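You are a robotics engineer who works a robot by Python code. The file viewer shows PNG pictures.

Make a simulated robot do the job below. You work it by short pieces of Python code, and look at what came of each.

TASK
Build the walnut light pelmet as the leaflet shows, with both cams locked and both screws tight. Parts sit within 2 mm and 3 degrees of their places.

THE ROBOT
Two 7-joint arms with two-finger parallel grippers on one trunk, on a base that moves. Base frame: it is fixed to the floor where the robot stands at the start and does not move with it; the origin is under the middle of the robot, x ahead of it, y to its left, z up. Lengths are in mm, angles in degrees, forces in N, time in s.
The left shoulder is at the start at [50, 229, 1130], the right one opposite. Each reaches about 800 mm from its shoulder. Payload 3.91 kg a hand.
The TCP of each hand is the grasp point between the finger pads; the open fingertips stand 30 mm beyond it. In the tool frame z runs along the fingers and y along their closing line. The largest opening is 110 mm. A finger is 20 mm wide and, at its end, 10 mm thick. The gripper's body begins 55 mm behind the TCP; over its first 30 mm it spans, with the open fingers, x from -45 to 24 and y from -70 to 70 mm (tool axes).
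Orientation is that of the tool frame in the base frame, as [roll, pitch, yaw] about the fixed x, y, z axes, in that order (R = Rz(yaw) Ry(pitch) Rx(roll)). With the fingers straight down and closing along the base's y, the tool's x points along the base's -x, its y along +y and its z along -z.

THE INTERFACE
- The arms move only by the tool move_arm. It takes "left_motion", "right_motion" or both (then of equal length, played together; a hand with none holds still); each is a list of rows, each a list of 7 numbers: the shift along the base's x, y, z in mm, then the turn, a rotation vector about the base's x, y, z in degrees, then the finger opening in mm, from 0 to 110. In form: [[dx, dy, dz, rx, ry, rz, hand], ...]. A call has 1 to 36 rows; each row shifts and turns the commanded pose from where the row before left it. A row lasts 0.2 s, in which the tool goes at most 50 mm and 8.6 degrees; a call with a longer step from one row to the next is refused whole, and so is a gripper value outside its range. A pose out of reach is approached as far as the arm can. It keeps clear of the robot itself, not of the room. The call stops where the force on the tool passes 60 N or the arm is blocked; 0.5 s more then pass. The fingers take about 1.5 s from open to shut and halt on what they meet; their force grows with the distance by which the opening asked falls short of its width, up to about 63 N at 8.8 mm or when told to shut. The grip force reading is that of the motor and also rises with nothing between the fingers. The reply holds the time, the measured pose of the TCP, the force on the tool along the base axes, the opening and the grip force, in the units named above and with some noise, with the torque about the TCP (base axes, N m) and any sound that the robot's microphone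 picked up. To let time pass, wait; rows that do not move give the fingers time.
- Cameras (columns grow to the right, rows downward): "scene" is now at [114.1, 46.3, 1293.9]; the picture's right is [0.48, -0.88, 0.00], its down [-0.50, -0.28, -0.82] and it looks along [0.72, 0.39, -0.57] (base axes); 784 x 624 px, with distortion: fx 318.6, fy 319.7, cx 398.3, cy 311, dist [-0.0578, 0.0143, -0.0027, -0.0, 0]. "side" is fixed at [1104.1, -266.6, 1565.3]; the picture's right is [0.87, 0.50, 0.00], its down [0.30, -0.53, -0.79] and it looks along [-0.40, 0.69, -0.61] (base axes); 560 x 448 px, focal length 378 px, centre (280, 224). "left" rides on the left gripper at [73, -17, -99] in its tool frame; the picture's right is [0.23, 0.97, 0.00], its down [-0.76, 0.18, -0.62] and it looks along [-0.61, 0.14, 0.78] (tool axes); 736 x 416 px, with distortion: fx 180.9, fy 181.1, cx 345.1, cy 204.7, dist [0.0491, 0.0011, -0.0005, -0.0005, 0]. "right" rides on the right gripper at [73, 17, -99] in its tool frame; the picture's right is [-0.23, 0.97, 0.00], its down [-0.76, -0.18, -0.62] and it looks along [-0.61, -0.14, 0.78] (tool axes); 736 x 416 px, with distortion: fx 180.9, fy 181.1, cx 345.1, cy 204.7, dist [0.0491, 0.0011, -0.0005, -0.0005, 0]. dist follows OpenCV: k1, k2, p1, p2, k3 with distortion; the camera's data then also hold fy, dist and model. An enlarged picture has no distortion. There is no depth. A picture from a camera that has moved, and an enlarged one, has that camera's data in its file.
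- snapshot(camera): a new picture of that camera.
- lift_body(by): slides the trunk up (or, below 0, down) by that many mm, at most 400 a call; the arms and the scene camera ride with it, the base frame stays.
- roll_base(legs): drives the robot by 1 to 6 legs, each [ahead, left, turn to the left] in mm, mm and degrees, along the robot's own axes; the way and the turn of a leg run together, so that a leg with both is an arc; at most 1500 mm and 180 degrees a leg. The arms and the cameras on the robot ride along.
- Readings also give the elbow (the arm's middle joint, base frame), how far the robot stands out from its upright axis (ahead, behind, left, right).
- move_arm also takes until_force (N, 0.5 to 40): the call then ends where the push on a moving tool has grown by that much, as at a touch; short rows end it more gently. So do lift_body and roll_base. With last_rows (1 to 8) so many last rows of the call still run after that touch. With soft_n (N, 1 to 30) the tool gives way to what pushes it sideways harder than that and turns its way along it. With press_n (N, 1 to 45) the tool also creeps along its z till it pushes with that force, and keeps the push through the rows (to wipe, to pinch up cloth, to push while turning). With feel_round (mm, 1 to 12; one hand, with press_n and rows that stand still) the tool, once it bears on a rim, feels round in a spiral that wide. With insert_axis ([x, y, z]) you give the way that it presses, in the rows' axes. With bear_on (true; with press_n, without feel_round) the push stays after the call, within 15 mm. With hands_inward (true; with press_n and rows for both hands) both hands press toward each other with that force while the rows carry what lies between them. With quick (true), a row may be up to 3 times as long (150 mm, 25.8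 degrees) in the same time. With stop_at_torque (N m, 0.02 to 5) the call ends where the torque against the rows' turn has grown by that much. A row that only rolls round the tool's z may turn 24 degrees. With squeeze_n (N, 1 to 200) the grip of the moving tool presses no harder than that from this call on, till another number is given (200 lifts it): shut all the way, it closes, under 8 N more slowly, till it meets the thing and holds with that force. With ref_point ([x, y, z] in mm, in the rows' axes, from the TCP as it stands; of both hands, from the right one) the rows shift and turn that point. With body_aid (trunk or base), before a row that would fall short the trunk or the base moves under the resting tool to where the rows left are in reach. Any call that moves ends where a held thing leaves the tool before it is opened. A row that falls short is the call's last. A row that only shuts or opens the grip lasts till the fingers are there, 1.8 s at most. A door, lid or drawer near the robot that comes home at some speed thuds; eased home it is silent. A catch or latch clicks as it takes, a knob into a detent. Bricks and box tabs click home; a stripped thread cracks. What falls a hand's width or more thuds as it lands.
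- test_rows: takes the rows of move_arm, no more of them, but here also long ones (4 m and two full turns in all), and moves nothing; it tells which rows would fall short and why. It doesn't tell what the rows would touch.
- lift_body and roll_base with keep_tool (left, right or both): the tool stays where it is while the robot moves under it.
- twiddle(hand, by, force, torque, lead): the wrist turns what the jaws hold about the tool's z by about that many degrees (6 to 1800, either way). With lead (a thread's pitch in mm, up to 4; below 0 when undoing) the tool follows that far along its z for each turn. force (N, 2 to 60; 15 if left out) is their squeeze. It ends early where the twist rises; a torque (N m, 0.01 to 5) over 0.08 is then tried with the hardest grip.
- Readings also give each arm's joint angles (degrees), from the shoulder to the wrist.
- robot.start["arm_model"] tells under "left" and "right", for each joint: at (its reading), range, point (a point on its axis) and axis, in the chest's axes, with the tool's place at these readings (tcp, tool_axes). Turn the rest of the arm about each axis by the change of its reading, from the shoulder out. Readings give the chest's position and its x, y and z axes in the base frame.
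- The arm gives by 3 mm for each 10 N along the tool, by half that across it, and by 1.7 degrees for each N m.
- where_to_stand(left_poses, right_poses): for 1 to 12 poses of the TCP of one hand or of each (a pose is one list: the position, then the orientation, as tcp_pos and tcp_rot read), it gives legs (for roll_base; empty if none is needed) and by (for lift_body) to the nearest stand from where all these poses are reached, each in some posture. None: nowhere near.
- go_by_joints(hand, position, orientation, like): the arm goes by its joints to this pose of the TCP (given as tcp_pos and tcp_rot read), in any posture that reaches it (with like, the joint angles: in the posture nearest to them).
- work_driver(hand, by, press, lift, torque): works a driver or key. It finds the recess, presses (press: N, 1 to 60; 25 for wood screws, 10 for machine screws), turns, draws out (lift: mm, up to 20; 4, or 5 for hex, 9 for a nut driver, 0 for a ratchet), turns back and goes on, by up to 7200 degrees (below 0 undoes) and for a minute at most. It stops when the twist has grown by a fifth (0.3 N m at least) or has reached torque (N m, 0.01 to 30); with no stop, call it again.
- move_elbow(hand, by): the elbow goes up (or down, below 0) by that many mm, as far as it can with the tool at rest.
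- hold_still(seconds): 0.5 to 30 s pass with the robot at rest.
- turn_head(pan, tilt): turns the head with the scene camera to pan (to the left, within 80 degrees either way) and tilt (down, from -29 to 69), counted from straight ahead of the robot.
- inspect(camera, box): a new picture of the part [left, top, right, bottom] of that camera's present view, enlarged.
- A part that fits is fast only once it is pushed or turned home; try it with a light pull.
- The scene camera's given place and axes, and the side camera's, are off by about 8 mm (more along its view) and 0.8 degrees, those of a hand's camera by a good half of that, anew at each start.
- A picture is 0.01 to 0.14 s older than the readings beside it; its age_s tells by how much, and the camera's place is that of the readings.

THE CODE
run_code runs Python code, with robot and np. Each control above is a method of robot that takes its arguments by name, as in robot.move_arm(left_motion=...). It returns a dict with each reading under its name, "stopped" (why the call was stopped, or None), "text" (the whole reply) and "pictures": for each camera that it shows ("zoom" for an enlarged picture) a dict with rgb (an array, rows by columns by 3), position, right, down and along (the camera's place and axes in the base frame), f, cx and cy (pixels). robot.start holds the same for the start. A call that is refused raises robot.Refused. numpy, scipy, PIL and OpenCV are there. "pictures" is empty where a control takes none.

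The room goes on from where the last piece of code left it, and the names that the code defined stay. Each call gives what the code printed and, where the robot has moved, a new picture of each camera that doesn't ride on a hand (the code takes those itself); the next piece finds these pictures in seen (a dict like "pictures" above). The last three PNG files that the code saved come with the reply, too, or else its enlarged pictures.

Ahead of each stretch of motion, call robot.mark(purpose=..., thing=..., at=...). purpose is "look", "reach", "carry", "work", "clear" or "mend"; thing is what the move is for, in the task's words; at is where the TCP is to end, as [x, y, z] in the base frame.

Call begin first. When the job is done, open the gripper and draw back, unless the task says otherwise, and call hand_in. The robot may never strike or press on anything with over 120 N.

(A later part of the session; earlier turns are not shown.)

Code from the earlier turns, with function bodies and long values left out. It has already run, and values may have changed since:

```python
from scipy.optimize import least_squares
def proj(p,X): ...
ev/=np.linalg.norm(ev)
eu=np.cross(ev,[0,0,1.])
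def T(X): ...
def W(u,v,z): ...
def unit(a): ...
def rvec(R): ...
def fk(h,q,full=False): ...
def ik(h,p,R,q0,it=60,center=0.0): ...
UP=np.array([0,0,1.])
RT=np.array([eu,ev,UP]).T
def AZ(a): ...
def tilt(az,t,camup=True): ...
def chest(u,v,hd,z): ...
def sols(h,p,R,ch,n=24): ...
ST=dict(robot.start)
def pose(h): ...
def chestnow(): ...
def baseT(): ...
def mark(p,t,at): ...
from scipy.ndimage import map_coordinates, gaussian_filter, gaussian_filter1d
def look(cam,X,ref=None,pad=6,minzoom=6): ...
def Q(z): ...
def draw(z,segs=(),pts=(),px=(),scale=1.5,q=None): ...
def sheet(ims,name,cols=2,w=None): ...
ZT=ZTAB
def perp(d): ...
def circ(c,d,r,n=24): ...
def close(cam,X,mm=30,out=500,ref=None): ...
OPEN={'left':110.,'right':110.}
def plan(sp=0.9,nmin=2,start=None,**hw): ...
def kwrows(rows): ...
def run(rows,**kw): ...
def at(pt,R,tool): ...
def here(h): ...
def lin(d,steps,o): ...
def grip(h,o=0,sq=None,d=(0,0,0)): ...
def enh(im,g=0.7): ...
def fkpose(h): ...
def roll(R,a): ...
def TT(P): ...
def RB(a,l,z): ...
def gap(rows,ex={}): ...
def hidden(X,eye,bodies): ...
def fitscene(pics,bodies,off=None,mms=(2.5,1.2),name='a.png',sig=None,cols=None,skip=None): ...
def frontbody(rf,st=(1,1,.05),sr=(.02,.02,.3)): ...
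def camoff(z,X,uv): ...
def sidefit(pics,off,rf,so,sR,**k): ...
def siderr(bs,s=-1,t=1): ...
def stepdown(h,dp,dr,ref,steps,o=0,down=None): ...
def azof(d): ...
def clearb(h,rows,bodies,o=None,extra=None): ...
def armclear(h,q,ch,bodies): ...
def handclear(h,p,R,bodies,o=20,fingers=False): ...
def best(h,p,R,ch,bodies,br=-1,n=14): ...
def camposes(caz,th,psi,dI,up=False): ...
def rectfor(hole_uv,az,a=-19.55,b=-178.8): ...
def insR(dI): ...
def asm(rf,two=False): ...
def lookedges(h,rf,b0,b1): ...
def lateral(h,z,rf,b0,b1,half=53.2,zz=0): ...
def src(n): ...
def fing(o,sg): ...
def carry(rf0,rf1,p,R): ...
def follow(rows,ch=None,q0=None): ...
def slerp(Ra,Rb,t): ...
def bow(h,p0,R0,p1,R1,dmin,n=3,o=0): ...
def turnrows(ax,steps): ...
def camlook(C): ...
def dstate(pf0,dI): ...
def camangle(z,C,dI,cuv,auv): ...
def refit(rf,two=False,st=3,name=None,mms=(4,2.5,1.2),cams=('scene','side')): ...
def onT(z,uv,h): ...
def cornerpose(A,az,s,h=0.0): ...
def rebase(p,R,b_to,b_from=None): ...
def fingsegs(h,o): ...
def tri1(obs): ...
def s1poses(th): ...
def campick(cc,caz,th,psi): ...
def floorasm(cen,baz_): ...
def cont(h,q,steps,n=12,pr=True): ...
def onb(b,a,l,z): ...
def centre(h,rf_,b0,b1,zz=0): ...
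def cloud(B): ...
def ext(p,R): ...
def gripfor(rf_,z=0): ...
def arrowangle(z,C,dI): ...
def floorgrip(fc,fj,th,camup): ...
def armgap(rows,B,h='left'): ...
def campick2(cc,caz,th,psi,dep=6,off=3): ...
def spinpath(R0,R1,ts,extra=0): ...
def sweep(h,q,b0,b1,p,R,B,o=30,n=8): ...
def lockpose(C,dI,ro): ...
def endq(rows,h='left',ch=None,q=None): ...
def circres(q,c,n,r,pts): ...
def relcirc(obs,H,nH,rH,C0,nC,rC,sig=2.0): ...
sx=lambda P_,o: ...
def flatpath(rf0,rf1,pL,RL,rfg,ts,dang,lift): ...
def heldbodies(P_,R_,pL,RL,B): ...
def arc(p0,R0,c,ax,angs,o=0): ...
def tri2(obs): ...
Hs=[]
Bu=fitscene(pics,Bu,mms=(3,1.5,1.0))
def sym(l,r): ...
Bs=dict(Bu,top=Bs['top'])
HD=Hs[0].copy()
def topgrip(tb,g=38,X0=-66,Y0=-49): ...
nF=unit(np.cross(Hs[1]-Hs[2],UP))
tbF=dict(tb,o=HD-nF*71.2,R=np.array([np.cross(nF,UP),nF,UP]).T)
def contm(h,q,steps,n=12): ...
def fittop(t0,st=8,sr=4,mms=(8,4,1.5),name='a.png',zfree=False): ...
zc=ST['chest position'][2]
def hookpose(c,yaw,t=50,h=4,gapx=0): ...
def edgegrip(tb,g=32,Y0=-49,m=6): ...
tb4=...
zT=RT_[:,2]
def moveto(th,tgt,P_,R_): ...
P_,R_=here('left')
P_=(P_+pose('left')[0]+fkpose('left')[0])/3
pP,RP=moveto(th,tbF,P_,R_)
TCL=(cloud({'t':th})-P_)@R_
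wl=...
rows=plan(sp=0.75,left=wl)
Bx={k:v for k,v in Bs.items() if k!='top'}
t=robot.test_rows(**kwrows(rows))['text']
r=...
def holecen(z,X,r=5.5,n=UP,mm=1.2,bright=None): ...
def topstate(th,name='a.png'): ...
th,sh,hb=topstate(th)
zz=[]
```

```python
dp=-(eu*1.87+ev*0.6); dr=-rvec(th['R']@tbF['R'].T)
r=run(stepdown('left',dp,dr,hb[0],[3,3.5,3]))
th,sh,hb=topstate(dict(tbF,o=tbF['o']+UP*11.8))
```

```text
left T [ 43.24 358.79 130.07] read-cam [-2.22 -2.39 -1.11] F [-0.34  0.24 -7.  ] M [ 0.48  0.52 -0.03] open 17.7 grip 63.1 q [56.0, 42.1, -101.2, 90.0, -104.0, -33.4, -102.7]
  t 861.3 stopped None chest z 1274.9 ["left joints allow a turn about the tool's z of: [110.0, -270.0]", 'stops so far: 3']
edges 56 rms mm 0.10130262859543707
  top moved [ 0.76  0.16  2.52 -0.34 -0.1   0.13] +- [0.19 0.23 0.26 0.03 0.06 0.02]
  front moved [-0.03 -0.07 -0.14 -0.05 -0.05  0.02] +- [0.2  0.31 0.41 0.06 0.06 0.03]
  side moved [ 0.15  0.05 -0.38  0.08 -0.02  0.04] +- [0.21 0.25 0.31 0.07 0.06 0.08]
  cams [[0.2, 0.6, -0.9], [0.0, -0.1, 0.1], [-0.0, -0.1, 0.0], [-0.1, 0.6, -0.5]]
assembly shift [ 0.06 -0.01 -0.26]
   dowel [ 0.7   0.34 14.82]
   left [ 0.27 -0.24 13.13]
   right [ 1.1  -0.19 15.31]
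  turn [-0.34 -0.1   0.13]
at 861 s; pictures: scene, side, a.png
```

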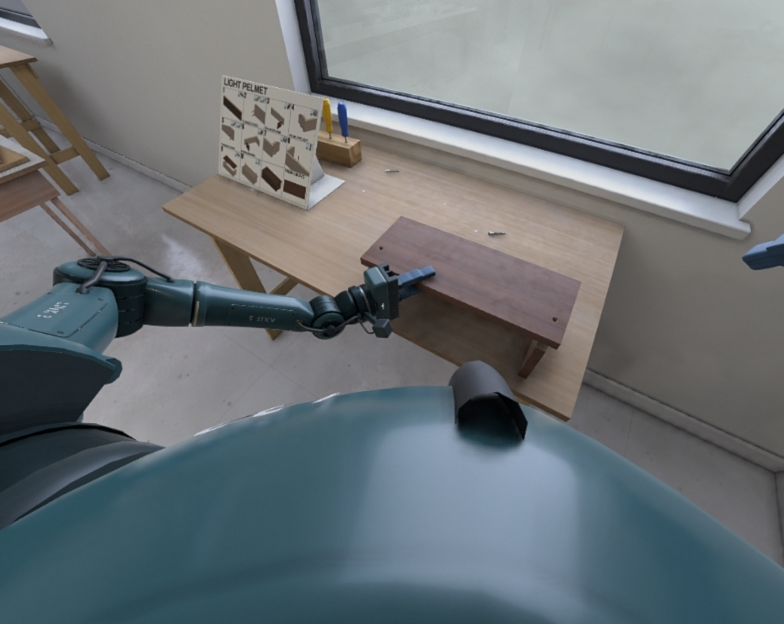

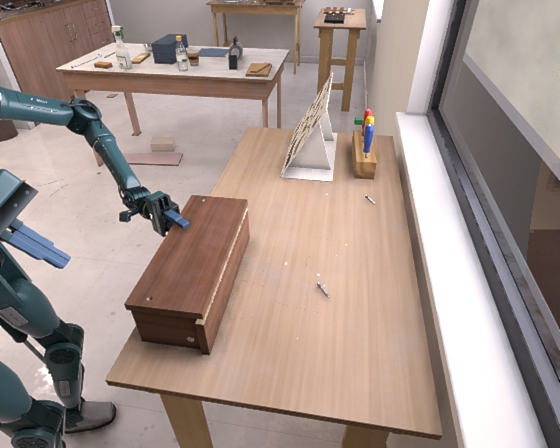

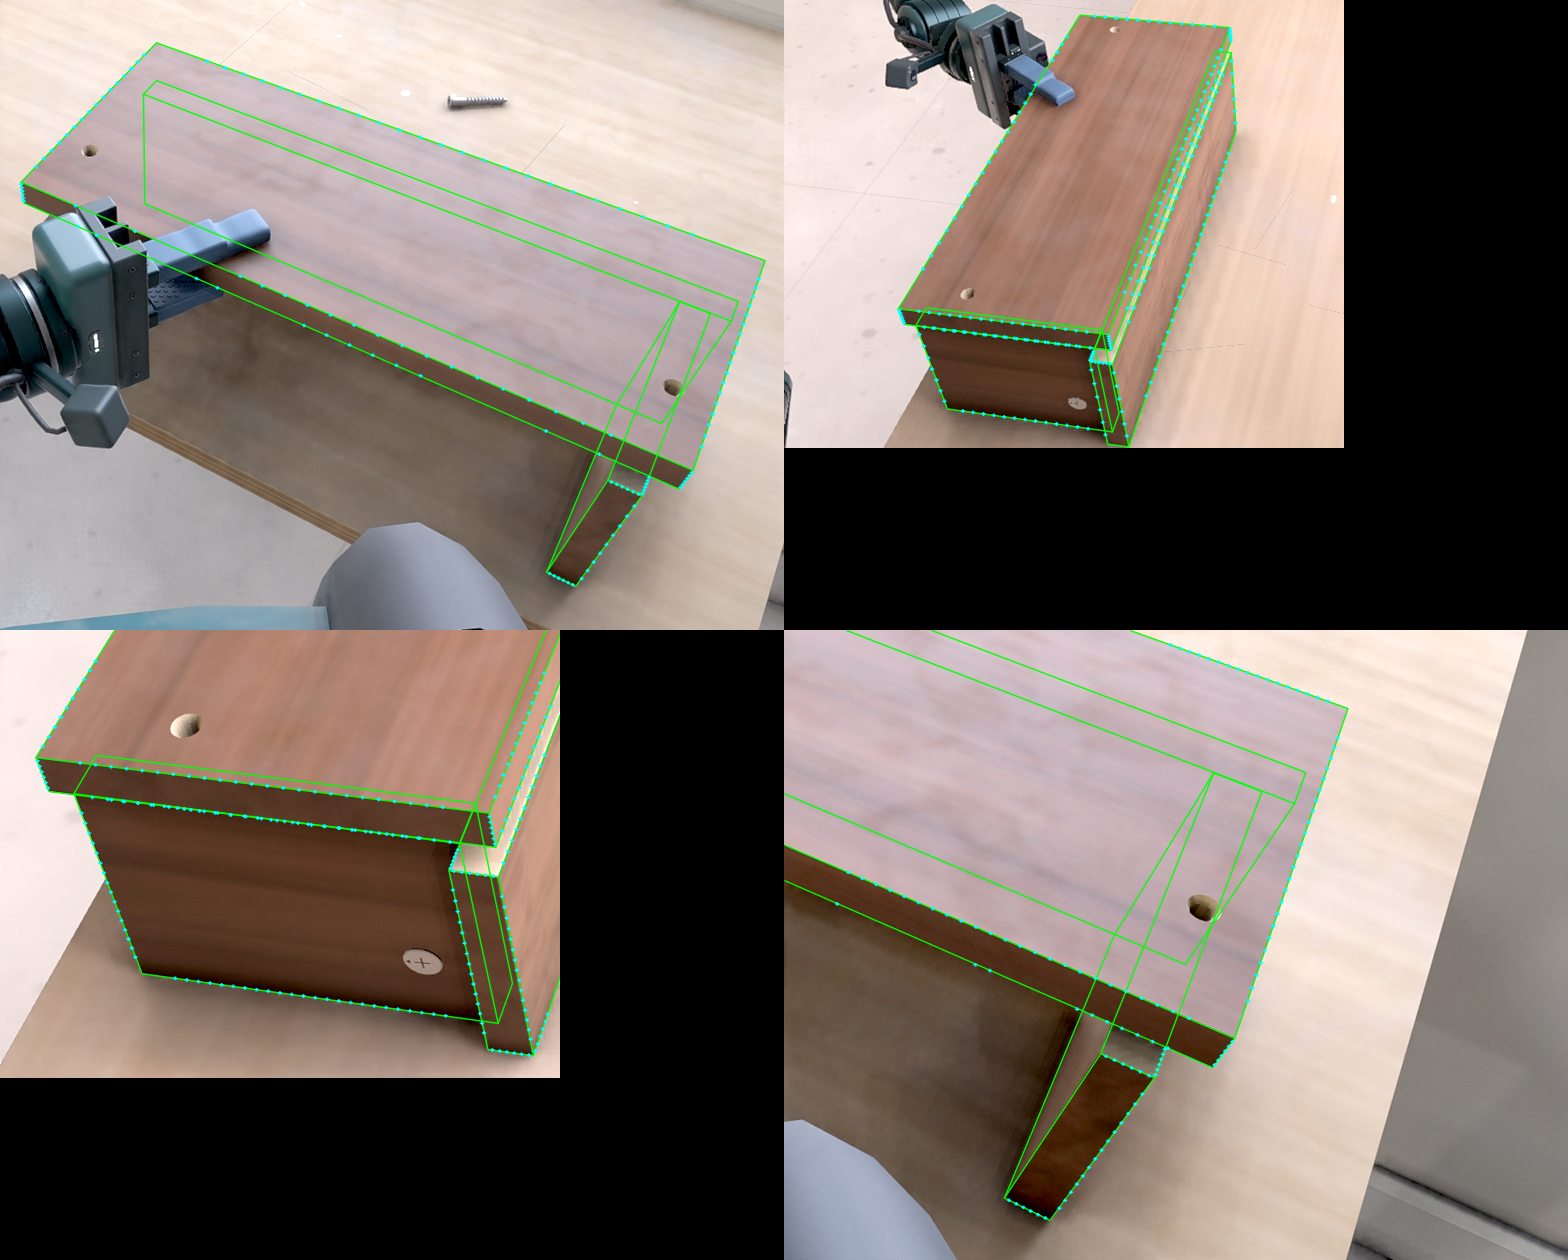

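```python
dp=-(eu*0.7+ev*0.1); dr=RT@np.array([0.2,0.05,-0.13])
r=run(stepdown('left',dp,dr,hb[0],[1.2,1.2,2,2,2,2,2,2]))
th,sh,hb=topstate(dict(tbF,o=tbF['o']+UP*5))
```

```text
left T [ 41.27 358.49 117.09] read-cam [0.39 0.13 0.26] F [ 0.48  1.53 -1.2 ] M [ 0.33 -0.11  0.17] open 17.7 grip 62.9 q [55.2, 40.7, -102.3, 87.0, -106.6, -36.2, -100.3]
  t 863.2 stopped None chest z 1275.0 ["left joints allow a turn about the tool's z of: [110.0, -270.0]", 'stops so far: 3']
edges 50 rms mm 0.29763220333861357
  top moved [-0.09  0.31 -0.41 -0.8  -0.96 -0.14] +- [0.19 0.23 0.25 0.03 0.06 0.03]
  front moved [-0.37 -0.21 -0.16 -0.05 -0.06 -0.01] +- [0.21 0.32 0.42 0.06 0.06 0.03]
  side moved [-0.24 -0.07 -0.05 -0.01 -0.02  0.04] +- [0.22 0.25 0.31 0.09 0.07 0.09]
  cams [[0.3, 0.7, -0.8], [0.0, -0.0, 0.1], [0.0, -0.0, 0.0], [0.1, 0.6, -0.5]]
assembly shift [-0.31 -0.14 -0.1 ]
   dowel [0.2  0.29 6.02]
   left [0.65 0.19 1.29]
   right [-0.25  0.26  6.34]
  turn [-0.8  -0.96 -0.14]
at 863 s; pictures: scene, side, a.png
```

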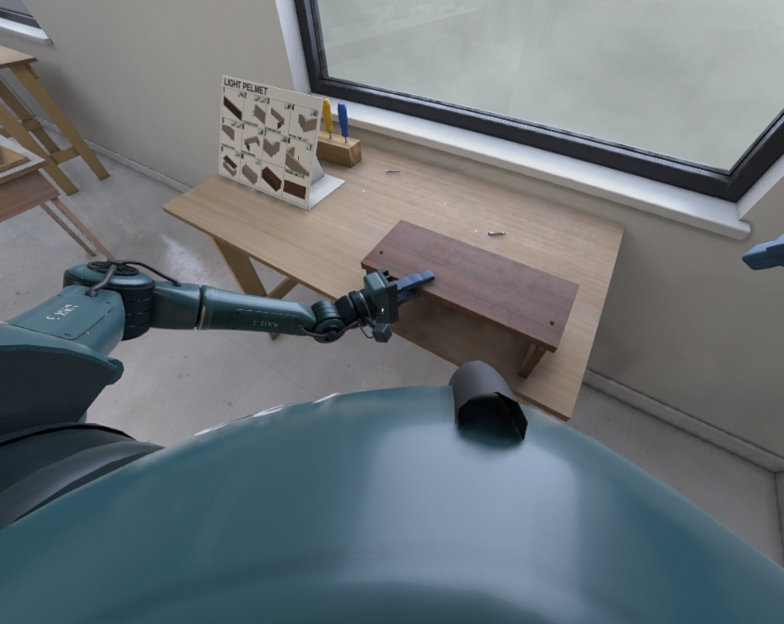

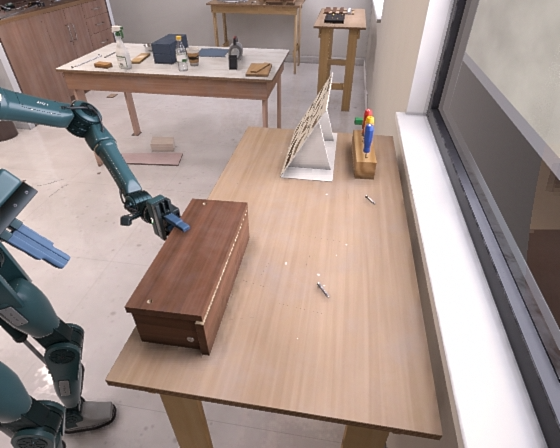

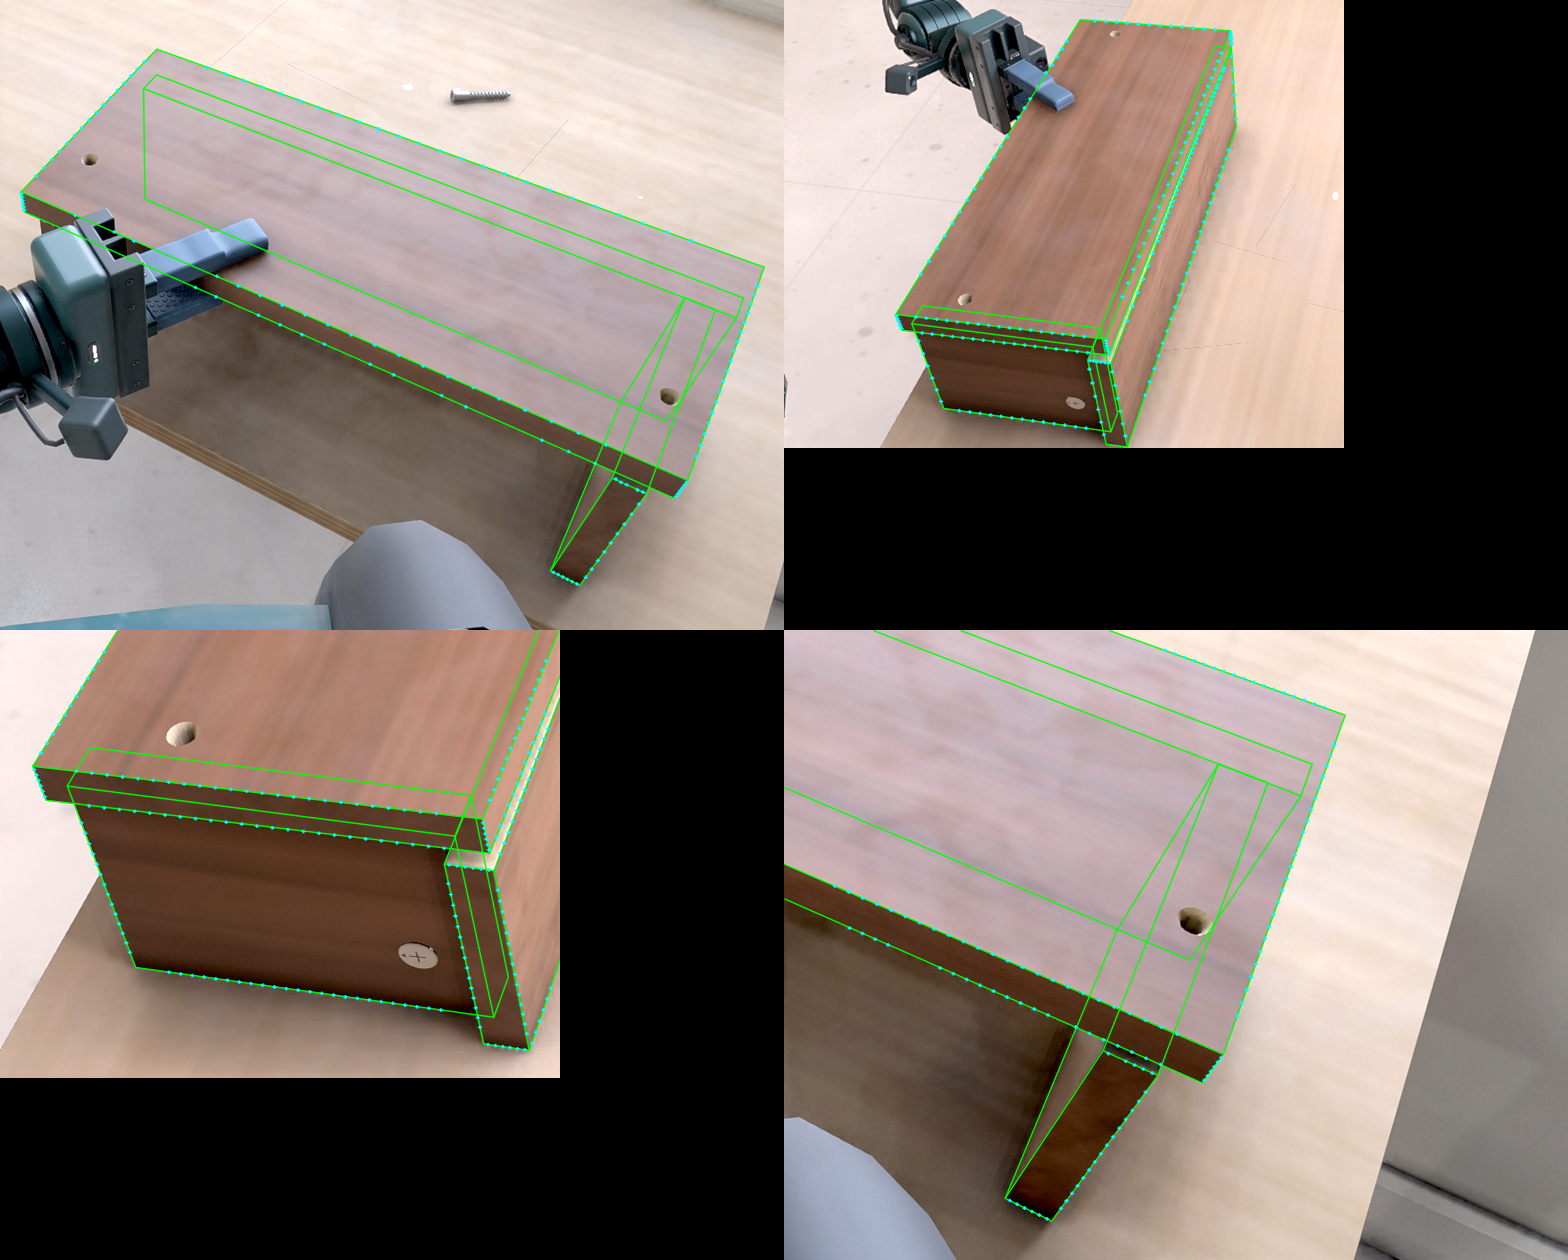

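```python
pr,Rr=here('right'); Rpr=roll(tilt(32,33,True),0); ppr=at(W(175,286.5,130.5),Rpr,(-10,0,30))
rows=plan(sp=0.85,right=[(pr*0.4+ppr*0.6+UP*20,slerp(Rr,Rpr,0.7),0),(ppr+UP*45,Rpr,0),(ppr+UP*12,Rpr,0)])
Bx=dict(Bu,top=th); clearb('right',rows,Bx); armgap(rows,Bx,'right'); gap(rows); follow(rows); t=robot.test_rows(**kwrows({'right':np.vstack([rows['right'],lin(-UP,[20,20],0)])}))['text']; print(t)
if t.startswith('every'):
    mark('reach','top board',ppr); r=run(rows)
    mark('work','top board',ppr-UP*6)
    r=run({'right':lin(-UP,[4]*11,0)},until_force=28)
    th,sh,hb=topstate(dict(tbF,o=tbF['o']+UP*1.5))
```

```text
t242 t225 t199 t174 t152 t134 t117 t101 t85 t70 t55 t36 t18 t12
arm [397, 381, 354, 329, 306, 284, 265, 249, 234, 219, 204, 185, 167, 161]
gap [397, 376, 342, 308, 274, 242, 211, 181, 155, 133, 118, 104, 88, 83]
   right [105.  80. -81. 137.  79. -85. -84.] 0.0 el [-136. -338.  456.]
   right [100.  71. -85. 133.  72. -81. -87.] 0.0 el [ -95. -307.  458.]
   right [ 96.  59. -89. 126.  65. -77. -92.] 0.0 el [ -52. -260.  454.]
   right [  93.   48.  -93.  116.   61.  -72. -100.] 0.0 el [ -19. -207.  444.]
   right [  90.   36.  -95.  103.   59.  -67. -108.] 0.0 el [   2. -148.  433.]
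   right [  87.   24.  -97.   87.   60.  -62. -118.] 0.0 el [ 10. -84. 419.]
   right [  84.   19.  -99.   79.   58.  -58. -122.] 0.0 el [  8. -58. 400.]
   right [  83.   19.  -99.   79.   58.  -58. -121.] 0.0 el [  7. -57. 397.]
every row is in reach
  right T [166.95 283.91 173.5 ] read-cam [-0.45 -0.86 -0.85] F [-0.22 -0.56  0.1 ] M [-0.01  0.01  0.03] open 0.0 grip 47.2 q [83.8, 18.7, -98.9, 78.8, 58.1, -58.1, -121.4]
  t 866.3 stopped None chest z 1272.0 ["right joints allow a turn about the tool's z of: [350.0, -60.0]", 'stops so far: 3']
  right T [169.3  283.34 154.19] read-cam [0.19 1.33 0.36] F [-0.75  0.29  2.2 ] M [0.03 0.01 0.01] open 0.0 grip 47.0 q [81.6, 18.5, -99.4, 77.7, 55.2, -56.1, -120.3]
  t 869.0 stopped stopped in row 11 (right hand): the force on the tool changed by as much as was asked; the commanded pose now lies on the row's line, as far along as the tool got chest z 1270.5 ["right joints allow a turn about the tool's z of: [350.0, -60.0]", 'stops so far: 3', "stopped in row 11 (right hand): the force on the tool changed by as much as was asked; the commanded pose now lies on the row's line, as far along as the tool got"]
edges 49 rms mm 0.15310244047977062
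  top moved [-0.19  0.19 -1.29  0.13  0.01  0.02] +- [0.2  0.23 0.25 0.03 0.06 0.03]
  front moved [-0.46 -0.13 -0.41  0.1  -0.01 -0.01] +- [0.22 0.34 0.48 0.07 0.06 0.03]
  side moved [-0.31 -0.06 -0.04 -0.01 -0.09  0.04] +- [0.22 0.25 0.31 0.09 0.08 0.09]
  cams [[0.3, 0.6, -0.7], [-0.0, -0.0, 0.2], [0.1, -0.1, 0.0], [0.1, 0.5, -0.4]]
assembly shift [-0.38 -0.09 -0.22]
   dowel [0.19 0.31 0.54]
   left [ 0.11 -0.05  0.54]
   right [ 0.23 -0.02 -0.25]
  turn [0.13 0.01 0.02]
at 869 s; pictures: scene, side, a.png
```

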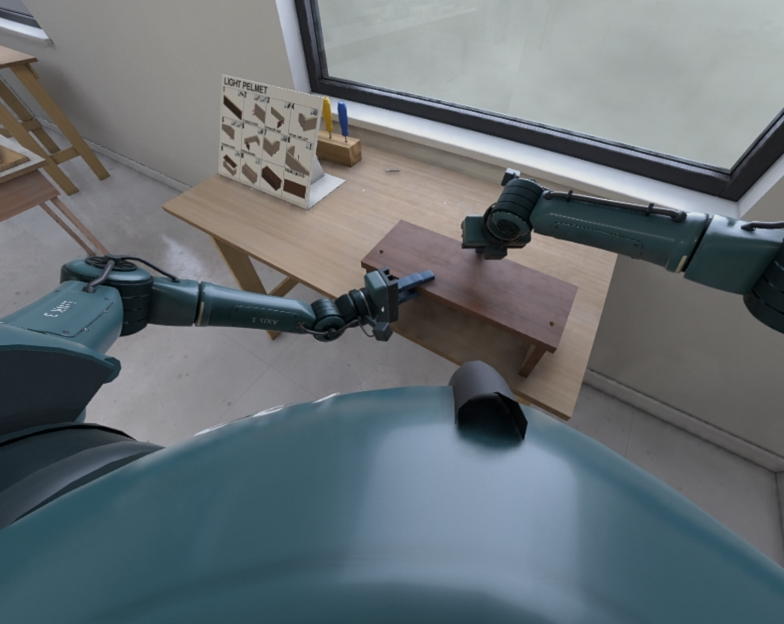

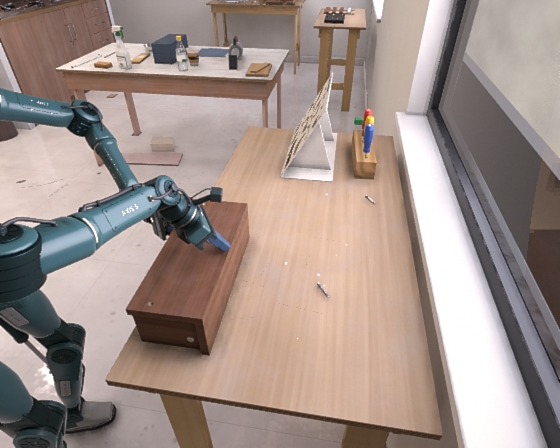

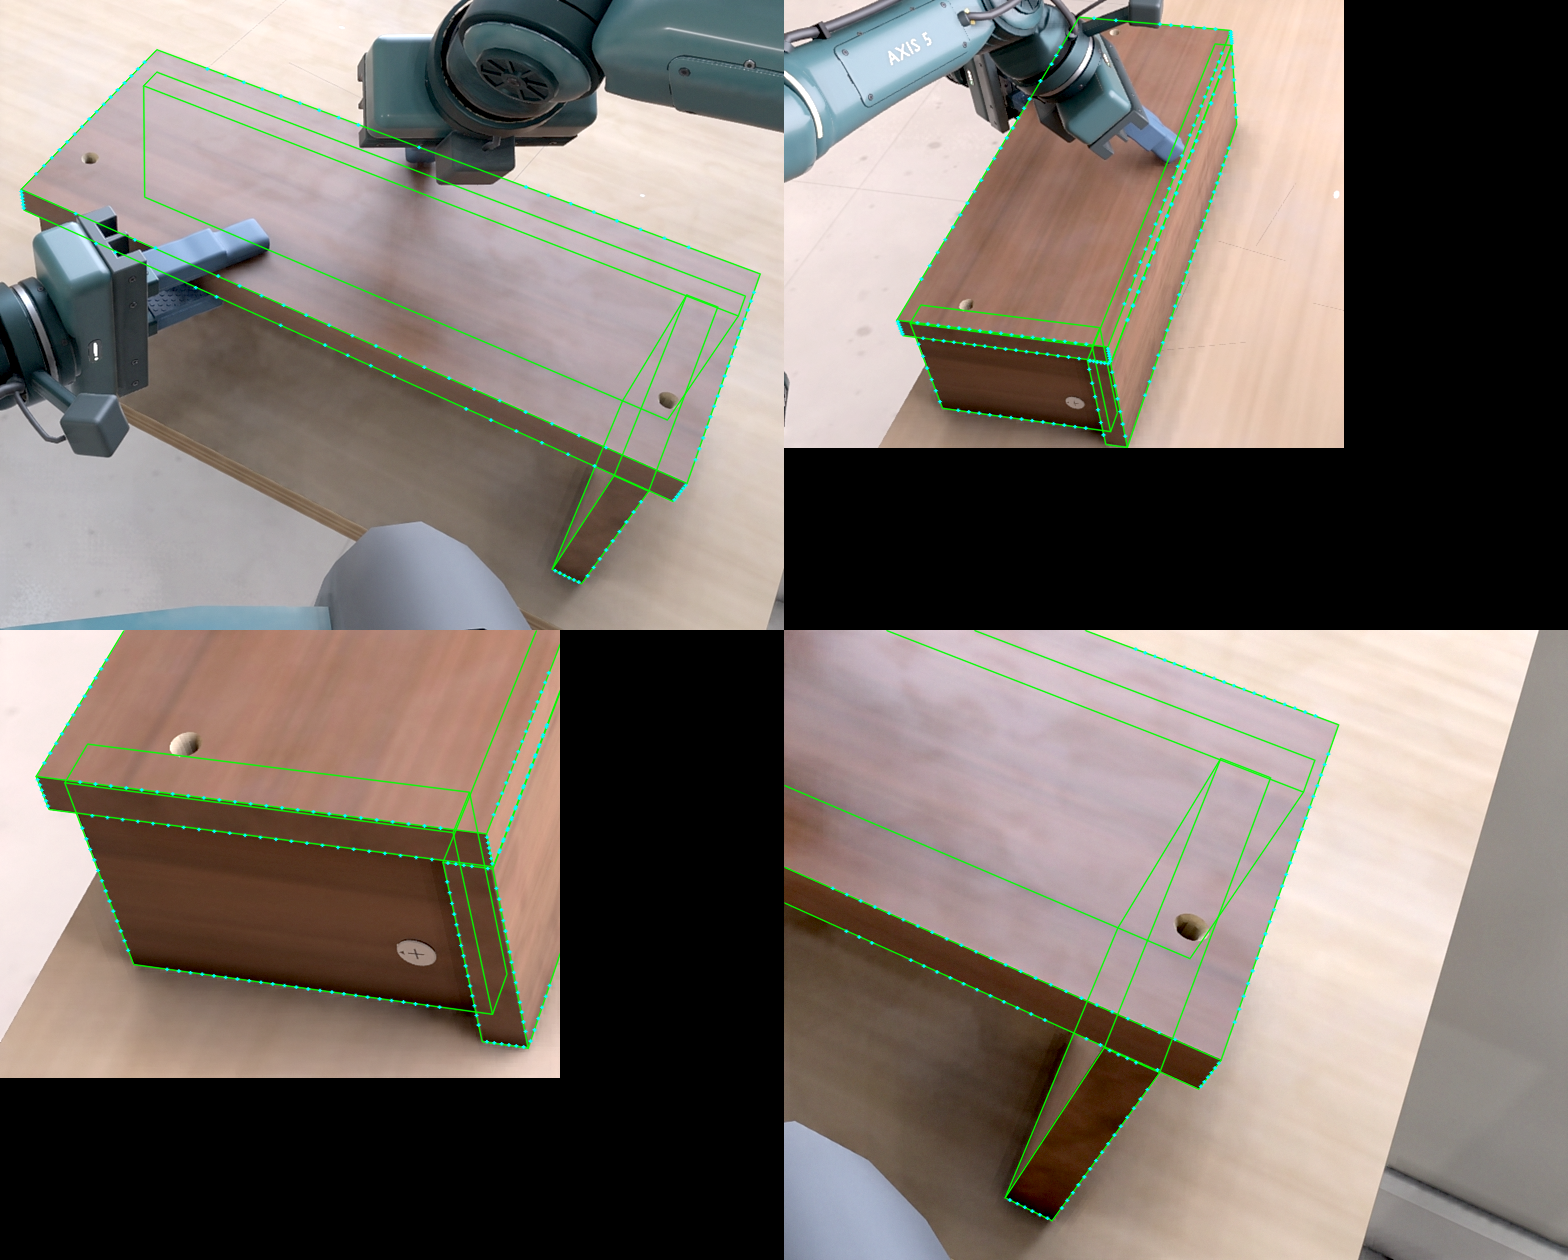

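```python
Bs['top']=th; tbS=th; shS=sh
SC=[]
zs=[]
for A_,az_ in[(W(404,329,5),-53),(W(534,758,5),-55)]:
    for c in('scene','side'): zs.append(close(c,A_+AZ(az_)*25,34,600))
sheet([enh(z['rgb']) for z in zs],'a.png',2)
```

```text
at 869 s; pictures: a.png
```

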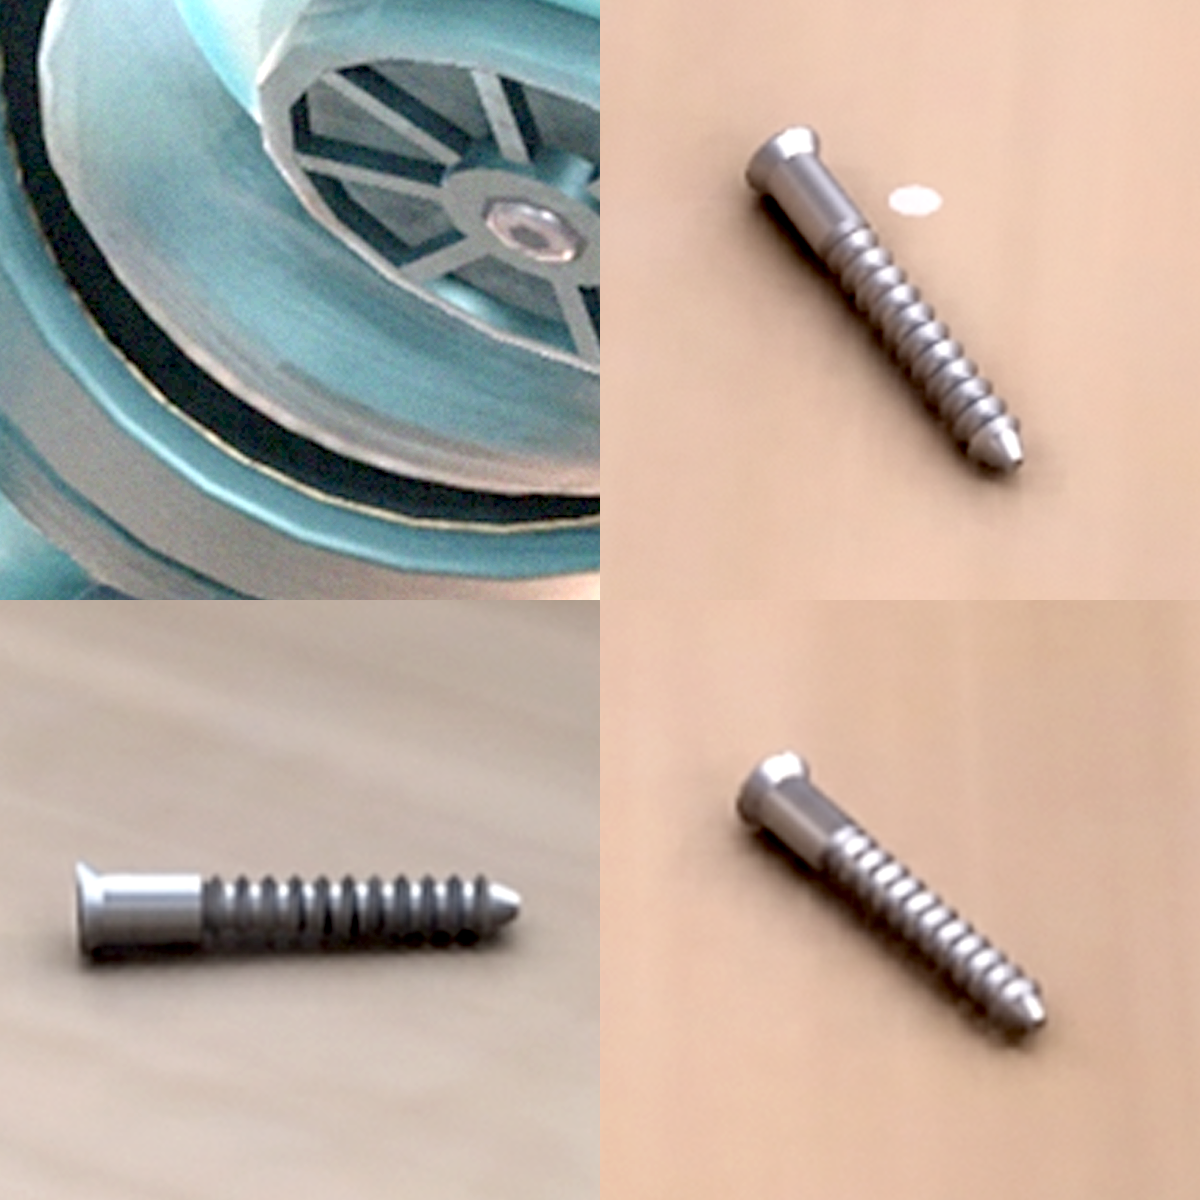

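```python
S1h,S1t=onT(zs[1],(179,156),5),onT(zs[1],(414,459),3.4); S2h,S2t=onT(zs[3],(169,186),5),onT(zs[3],(443,425),3.4)
print(T(S1h),T(S1t),np.linalg.norm(S1h-S1t),azof(S1t-S1h)); print(T(S2h),T(S2t),np.linalg.norm(S2h-S2t),azof(S2t-S2h),T(onT(zs[2],(77,310),5)),T(onT(zs[2],(521,305),3.4)))
PH=[Hs[i]+shS*[1,1,0]+UP*17.5 for i in(1,2)]; print([T(x) for x in PH])
def screwpick(h_,t_,tl,s):
    az=azof(t_-h_); R=tilt(az,tl,False); c=h_+AZ(az)*s; c[2]=ZT; P_=at(c,R,(10,0,30)); return P_,R,[R.T@(h_-P_),R.T@(t_-P_)]
def screwins(sl,H,az):
    "hand pose with the screw upright, its tip at H"
    a=unit(sl[1]-sl[0]); n=unit(np.array([0,0,1.])-a*a[2]); Ft=np.array([a,n,np.cross(a,n)]).T; Fw=np.array([-UP,AZ(az),np.cross(-UP,AZ(az))]).T; R=Fw@Ft.T; return at(H,R,sl[1]),R
pk1,Rk1,sl1=screwpick(S1h,S1t,45,12); pI1,RI1=screwins(sl1,PH[1],-65); print(sl1,T(pI1),RT.T@RI1[:,2],handclear('left',pk1,Rk1,Bs,20),handclear('left',pI1-UP*21,RI1,Bs,7,True))
p,R=here('left'); b=(*baseT(),zc); bS=(-250,330,-15,zc)
pre=rebase(pk1+UP*190,Rk1,bS[:3],b[:3]); print(T(pre[0]),spinpath(R,pre[1],[(0,0)])[1])
pb=p-R[:,2]*65
for ex in(0,-360):
    Rs,a=spinpath(R,pre[1],[(0.1,0.15),(0.5,0.5),(0.8,0.8),(1,1)],ex)
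    Rs2,a2=spinpath(Rk1,RI1,[(0,0),(0.4,0.35),(0.7,0.7),(1,1)],0); Rs3,a3=spinpath(Rk1,RI1,[(0,0),(0.4,0.35),(0.7,0.7),(1,1)],360 if a2<0 else -360)
    for Rq,aq in((Rs2,a2),(Rs3,a3)):
        st=[(b,p,R),(b,pb,R),(b,pb+UP*110,Rs[0]),(b,pb*0.6+pre[0]*0.4+UP*100,Rs[1]),(b,pb*0.25+pre[0]*0.75+UP*60,Rs[2]),(b,*pre),(bS,pk1+UP*190,Rk1),(bS,pk1,Rk1),(bS,pk1+UP*170,Rk1),(bS,pk1*0.6+pI1*0.4+UP*150,Rq[1]),(bS,pk1*0.3+pI1*0.7+UP*110,Rq[2]),(bS,pI1,RI1)]
        o,e,m=contm('left',ST['left_joint angles'],st); print(round(a),round(aq),e,m,o[4],o[6],o[-1])
```

```text
[403.8  329.05   5.  ] [433.15 288.85   3.4 ] 49.79716364522196 -53.86709156046007
[534.19 758.9    5.  ] [563.66 717.15   3.4 ] 51.12830869185964 -54.788099631198286 [533.57 758.06   5.  ] [562.75 716.98   3.4 ]
[array([ 74.07, 465.77, 124.52]), array([ 75.28, 107.64, 124.48])]
[array([14.95, -0.  , 17.98]), array([-19.11,  -0.  ,  54.3 ])] [ 65.48 128.67 177.16] [ 0.29 -0.62 -0.73] 18.38477631085027 3.3070000739498866
[118.83 488.65 218.28] 85.12139563944655
85 -172 34.9 0 [102, 42, -122, 84, -86, 22, -172] [82, 29, -132, 63, -87, 1, -172] [63, 14, -90, 118, -152, 71, 57]
85 188 119.7 0 [102, 42, -122, 84, -86, 22, -172] [82, 29, -132, 63, -87, 1, -172] [147, -23, -136, 126, -164, 25, -172]
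-275 -172 20.0 0 [114, 29, -147, 83, -23, 9, 142] [74, 30, -117, 61, -57, 9, 148] [5, -14, -44, 118, -1, -88, 172]
-275 188 10.7 0 [114, 29, -147, 83, -23, 9, 142] [74, 30, -117, 61, -57, 9, 148] [114, -7, -132, 118, -153, 41, 118]
at 869 s; pictures: none, as the robot has not moved
```

```python
def fam(h,P_,R_,ch,B=None,n=40,k=5,near=None):
    s=[x for x in sols(h,P_,R_,ch,n) if x[1][1]<105 and x[0]>8]
    if near is not None: s.sort(key=lambda x:np.linalg.norm(x[1]-near))
    for m,q,el in s[:k]: print('    m%d'%m,np.round(q).astype(int).tolist(),np.round(T(el)).astype(int).tolist(),round(armclear(h,q,ch,B or Bs)))
    return s
q0=np.array(ST['left_joint angles']); print(q0)
for tl in(45,25):
    pk1,Rk1,sl1=screwpick(S1h,S1t,tl,12 if tl==45 else 9); print('tilt',tl); s=fam('left',pk1,Rk1,chest(*bS),near=q0)
    for az_ in(-90,-50):
        pI1,RI1=screwins(sl1,PH[1],az_); print('  ins',az_); fam('left',pI1,RI1,chest(*bS),near=s[0][1])
```

```text
[  56.7   41.  -103.6   88.  -104.1  -35.1 -101.8]
tilt 45
    m29 [31, 7, -6, 61, 39, -56, -46] [35, 525, 176] -8
    m41 [35, 18, -29, 61, 54, -47, -35] [58, 577, 197] 6
    m47 [39, 24, -43, 61, 62, -41, -29] [74, 599, 217] 20
    m9 [35, -13, 30, 61, 14, -66, -67] [24, 431, 191] 0
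    m9 [35, -13, 31, 61, 14, -66, -67] [24, 430, 192] 0
  ins -90
    m14 [68, 20, -90, 113, 52, -50, -157] [147, 553, 318] 135
    m29 [96, 14, -118, 113, 48, -28, -128] [167, 513, 451] 149
    m18 [107, 6, -129, 113, 32, -19, -102] [153, 479, 508] 149
    m17 [107, 6, -129, 113, 31, -19, -101] [152, 478, 510] 149
    m14 [110, 4, -132, 113, 23, -17, -90] [145, 467, 524] 149
  ins -50
    m27 [56, 7, -87, 117, 18, -87, -114] [110, 488, 256] 69
    m27 [74, 6, -101, 117, 27, -79, -96] [147, 471, 341] 151
    m20 [22, -3, -62, 117, -3, -92, -149] [-32, 474, 148] 3
    m19 [22, -3, -62, 117, -3, -92, -150] [-33, 474, 147] 4
    m19 [99, -4, -119, 117, 36, -65, -72] [144, 423, 468] 156
tilt 25
    m21 [42, -2, 1, 50, 14, -72, -40] [71, 472, 215] 28
    m27 [43, 5, -14, 49, 27, -70, -34] [81, 501, 218] 32
    m30 [44, 8, -21, 50, 32, -68, -31] [86, 512, 222] 35
    m9 [45, -13, 27, 50, -8, -73, -53] [62, 420, 228] 40
    m33 [45, 10, -27, 49, 38, -67, -28] [91, 524, 227] 39
  ins -90
    m29 [77, 25, -112, 114, 4, -21, -109] [158, 574, 359] 89
    m29 [77, 25, -111, 114, 5, -21, -111] [157, 575, 356] 89
    m29 [76, 25, -110, 114, 7, -21, -112] [156, 576, 353] 89
    m27 [85, 21, -120, 114, -12, -21, -86] [166, 555, 394] 89
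    m29 [71, 26, -104, 114, 16, -22, -126] [148, 586, 331] 89
  ins -50
    m24 [52, 11, -98, 119, -11, -78, -103] [101, 517, 239] 56
    m24 [56, 11, -101, 119, -10, -78, -99] [111, 511, 253] 68
    m24 [60, 10, -104, 119, -8, -79, -95] [122, 503, 272] 85
    m24 [25, 10, -76, 119, -19, -71, -130] [-2, 537, 154] -2
    m24 [68, 8, -110, 119, -5, -80, -86] [138, 486, 307] 100
at 869 s; pictures: none, as the robot has not moved
```

```python
def screwpick(h_,t_,tl,s):
    az=azof(t_-h_); R=tilt(az,tl,True); c=h_+AZ(az)*s; c[2]=ZT; P_=at(c,R,(-10,0,30)); return P_,R,[R.T@(h_-P_),R.T@(t_-P_)]
def jway(h,qs,ch,P1=None,R1=None,o=0,n=6):
    "waypoints along straight joint paths; the small model error is blended out toward the exact end pose"
    c,Rc=ch; out=[]
    for qa,qb in zip(qs[:-1],qs[1:]):
        for t in np.linspace(0,1,n+1)[1:]:
            P_,R_=fk(h,np.array(qa)*(1-t)+np.array(qb)*t); out.append((c+Rc@P_,Rc@R_,o))
    if P1 is not None: out[-1]=(P1,R1,o)
    return out
def ikw(h,P_,R_,ch,q):
    c,Rc=ch; q,e=ik(h,Rc.T@(P_-c),Rc.T@R_,q,150); print('  ik',np.round(q).astype(int).tolist(),round(e,1)); return q
pk1,Rk1,sl1=screwpick(S1h,S1t,45,11); pI1,RI1=screwins(sl1,PH[1],-75); print(sl1,RT.T@RI1[:,0],handclear('left',pI1-UP*21,RI1,Bs,7,False),handclear('left',pI1-UP*21,RI1,Bs,7,True))
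pre=rebase(pk1+UP*150,Rk1,bS[:3],b[:3]); print(T(pre[0]))
p,R=here('left'); pb=p-R[:,2]*62
wl=[(pb,R,42),(pb+UP*70-R[:,2]*10,slerp(R,pre[1],0.25),42),(pb*0.55+pre[0]*0.45+UP*85,slerp(R,pre[1],0.65),30),(pre[0]+UP*25,pre[1],20)]
pr,Rr=here('right'); Rw=roll(tilt(b[2],35),40); pw=RB(400,-310,330)
wr=[(pr+UP*60-Rr[:,2]*20,Rr,0),(pw,Rw,0)]
OPEN['left']=42; rows=plan(left=wl,right=wr); OPEN['left']=0; print(len(rows['left']),np.round(rows['left'][:,6])); clearb('left',rows,Bs); armgap(rows,Bs); gap(rows); follow(rows); print(robot.test_rows(**kwrows(rows))['text'])
q=endq(rows); sweep('left',q,b[:3],bS[:3],pre[0]+UP*25,pre[1],Bs,20)
qp=cont('left',q,[(bS,pk1+UP*175,Rk1),(bS,pk1,Rk1)]); print(armclear('left',qp,chest(*bS),Bs))
fam('left',pI1,RI1,chest(*bS),near=qp);
```

```text
[array([-14.24,   0.  ,  18.69]), array([19.82,  0.  , 55.01])] [-0.19  0.7  -0.68] 27.123104127795102 4.310827707982234
[117.89 488.99 178.28]
19 [42. 42. 42. 42. 42. 42. 40. 38. 36. 34. 32. 30. 29. 27. 25. 23. 21. 20. 20.]
t11 t11 t11 t14 t20 t26 t33 t38 t44 t52 t58 t62 t63 t62 t59 t55 t52 t50 t50
arm [113, 132, 162, 171, 181, 189, 193, 193, 192, 192, 192, 192, 190, 187, 183, 180, 179, 180, 187]
gap [78, 104, 137, 144, 153, 165, 182, 205, 212, 221, 238, 262, 293, 330, 368, 402, 432, 450, 457]
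   left [  57.   42. -104.   89. -104.  -35. -102.] 0.0 el [-322.  606.  293.]
   left [  56.   55. -102.  105.  -94.  -31. -106.] 0.0 el [-379.  639.  318.]
   left [  61.   60.  -98.  117.  -51.  -26. -125.] 0.0 el [-390.  650.  345.]
   left [  78.   58. -106.  117.  -14.  -26. -132.] 0.0 el [-362.  652.  386.]
   left [  94.   52. -116.  109.   19.  -23. -133.] 0.0 el [-328.  644.  435.]
   left [ 110.   37. -138.   93.   56.   -8. -135.] 0.0 el [-273.  603.  503.]
   left [ 102.   40. -126.   84.   95.  -19. -172.] 27.4 el [-278.  614.  471.]
   left [ 102.   40. -126.   84.   95.  -19. -172.] 27.4 el [-278.  614.  471.]
   right [  82.   19.  -99.   78.   56.  -57. -120.] 0.0 el [  7. -56. 386.]
   right [  88.   23.  -96.   86.   60.  -63. -119.] 0.0 el [ 10. -77. 419.]
   right [  91.   35.  -94.  103.   59.  -69. -107.] 0.0 el [   3. -144.  431.]
   right [ 92.  48. -92. 116.  59. -73. -96.] 0.0 el [ -21. -211.  437.]
   right [ 94.  62. -89. 127.  62. -75. -89.] 0.0 el [ -61. -274.  440.]
   right [ 96.  77. -86. 135.  68. -77. -86.] 0.0 el [-120. -329.  441.]
   right [ 98.  85. -85. 137.  72. -77. -86.] 0.0 el [-156. -351.  438.]
   right [ 98.  85. -85. 137.  72. -77. -86.] 0.0 el [-156. -351.  438.]
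left hand would fall short: row 18 (row 18: joint 7 at its end (1 is at the shoulder); short by 5.0 mm and 2.0 degrees; another posture of the arm reaches the last pose; with body_aid the robot looks for a place from which the rows are in reach)
sweep arm,hand [(188, 50), (182, 50), (180, 61), (178, 88), (176, 98), (182, 120), (196, 146), (213, 169)]
   [  82.   29. -132.   64.   93.   -0. -172.] e38.2 el [157. 601. 380.]
92.40806111542508
    m27 [33, 9, -61, 117, 26, -79, 15] [34, 521, 175] -1
    m27 [34, 10, -62, 117, 27, -78, 17] [42, 524, 182] 6
    m25 [24, 3, -53, 117, 22, -84, 5] [-11, 502, 152] -11
    m25 [24, 3, -53, 117, 21, -84, 5] [-12, 502, 151] -11
    m27 [41, 12, -68, 117, 30, -75, 23] [68, 532, 203] 28
at 869 s; pictures: scene, side
```

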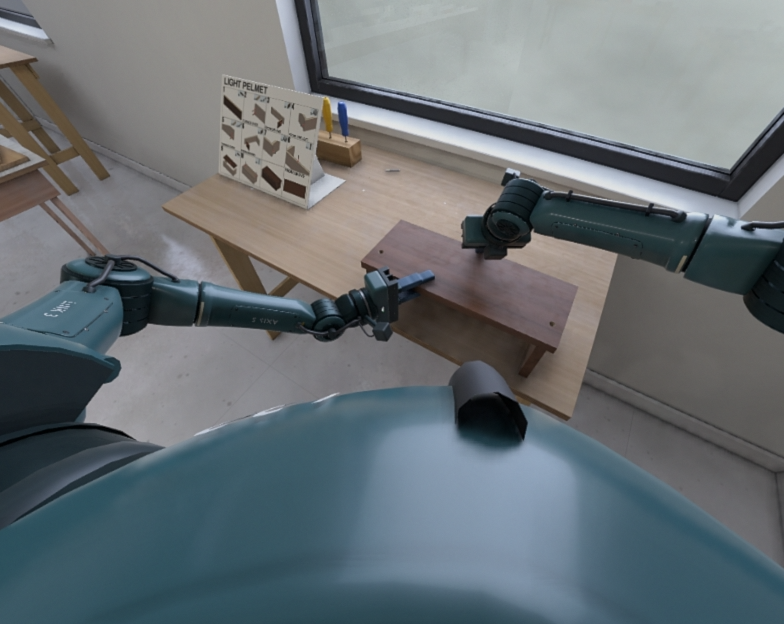

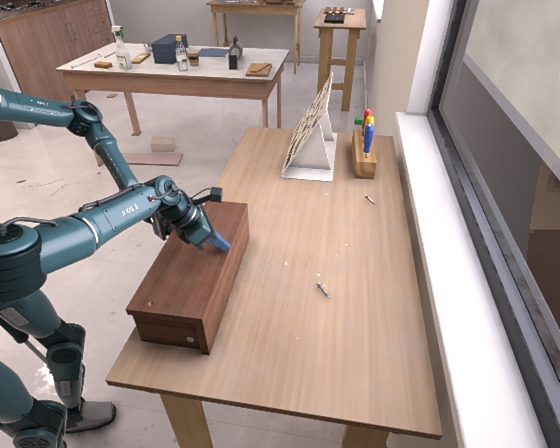

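```python
ch=chestnow(); q0=np.array(ST['left_joint angles'])
qa=ikw('left',pb,R,ch,q0); qb=ikw('left',pb+UP*75-R[:,2]*5,R,ch,qa); qc=ikw('left',pre[0]+UP*25,pre[1],ch,[88,35,-102,84,-70,28,-30])
wl=[(pb,R,42)]+[(a,b_,42) for a,b_,_ in jway('left',[qa,qb],ch,n=1)]+jway('left',[qb,qc],ch,pre[0]+UP*25,pre[1],o=20,n=8)
OPEN['left']=42; rows=plan(left=wl,right=wr); OPEN['left']=0; rows['left'][:7,6]=42; print(len(rows['left']),np.round(rows['left'][:,6])); clearb('left',rows,Bs); armgap(rows,Bs); gap(rows); follow({'left':rows['left']}); t=robot.test_rows(**kwrows(rows))['text']; print(t)
q=endq(rows); qp=cont('left',q,[(bS,pk1+UP*175,Rk1),(bS,pk1,Rk1)]); print(armclear('left',qp,chest(*bS),Bs))
```

```text
ik [56, 50, -106, 95, -108, -39, -101] 0.0
  ik [62, 59, -103, 109, -102, -30, -105] 0.0
  ik [97, 40, -118, 83, -83, 23, 2] 0.0
21 [42. 42. 42. 42. 42. 42. 42. 20. 20. 20. 20. 20. 20. 20. 20. 20. 20. 20. 20. 20. 20.]
t11 t11 t9 t20 t27 t19 t13 t17 t14 t11 t10 t10 t11 t14 t17 t23 t29 t37 t44 t48 t50
arm [113, 132, 159, 167, 164, 155, 146, 139, 133, 128, 126, 125, 126, 129, 135, 142, 151, 161, 171, 177, 179]
gap [77, 103, 129, 123, 127, 144, 166, 186, 207, 222, 235, 252, 274, 300, 330, 362, 395, 419, 439, 452, 457]
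   left [  57.   42. -104.   89. -104.  -35. -102.] 0.0 el [-322.  606.  293.]
   left [  64.   58. -103.  107. -100.  -26.  -98.] 0.0 el [-377.  647.  345.]
   left [  72.   53. -106.  101.  -95.  -12.  -71.] 0.0 el [-345.  642.  362.]
   left [  85.   47. -116.   94.  -76.   -1.  -55.] 0.0 el [-308.  633.  403.]
   left [ 102.   38. -134.   87.  -55.    4.  -35.] 0.0 el [-268.  607.  471.]
   left [ 110.   32. -142.   83.  -45.    9.  -21.] 0.0 el [-252.  585.  507.]
   left [ 110.   32. -142.   83.  -45.    9.  -21.] 0.0 el [-252.  585.  507.]
every row is in reach
   [  75.   29. -120.   61.  -50.    8.  -37.] e0.0 el [151. 602. 349.]
76.73442540002085
at 869 s; pictures: scene, side
```

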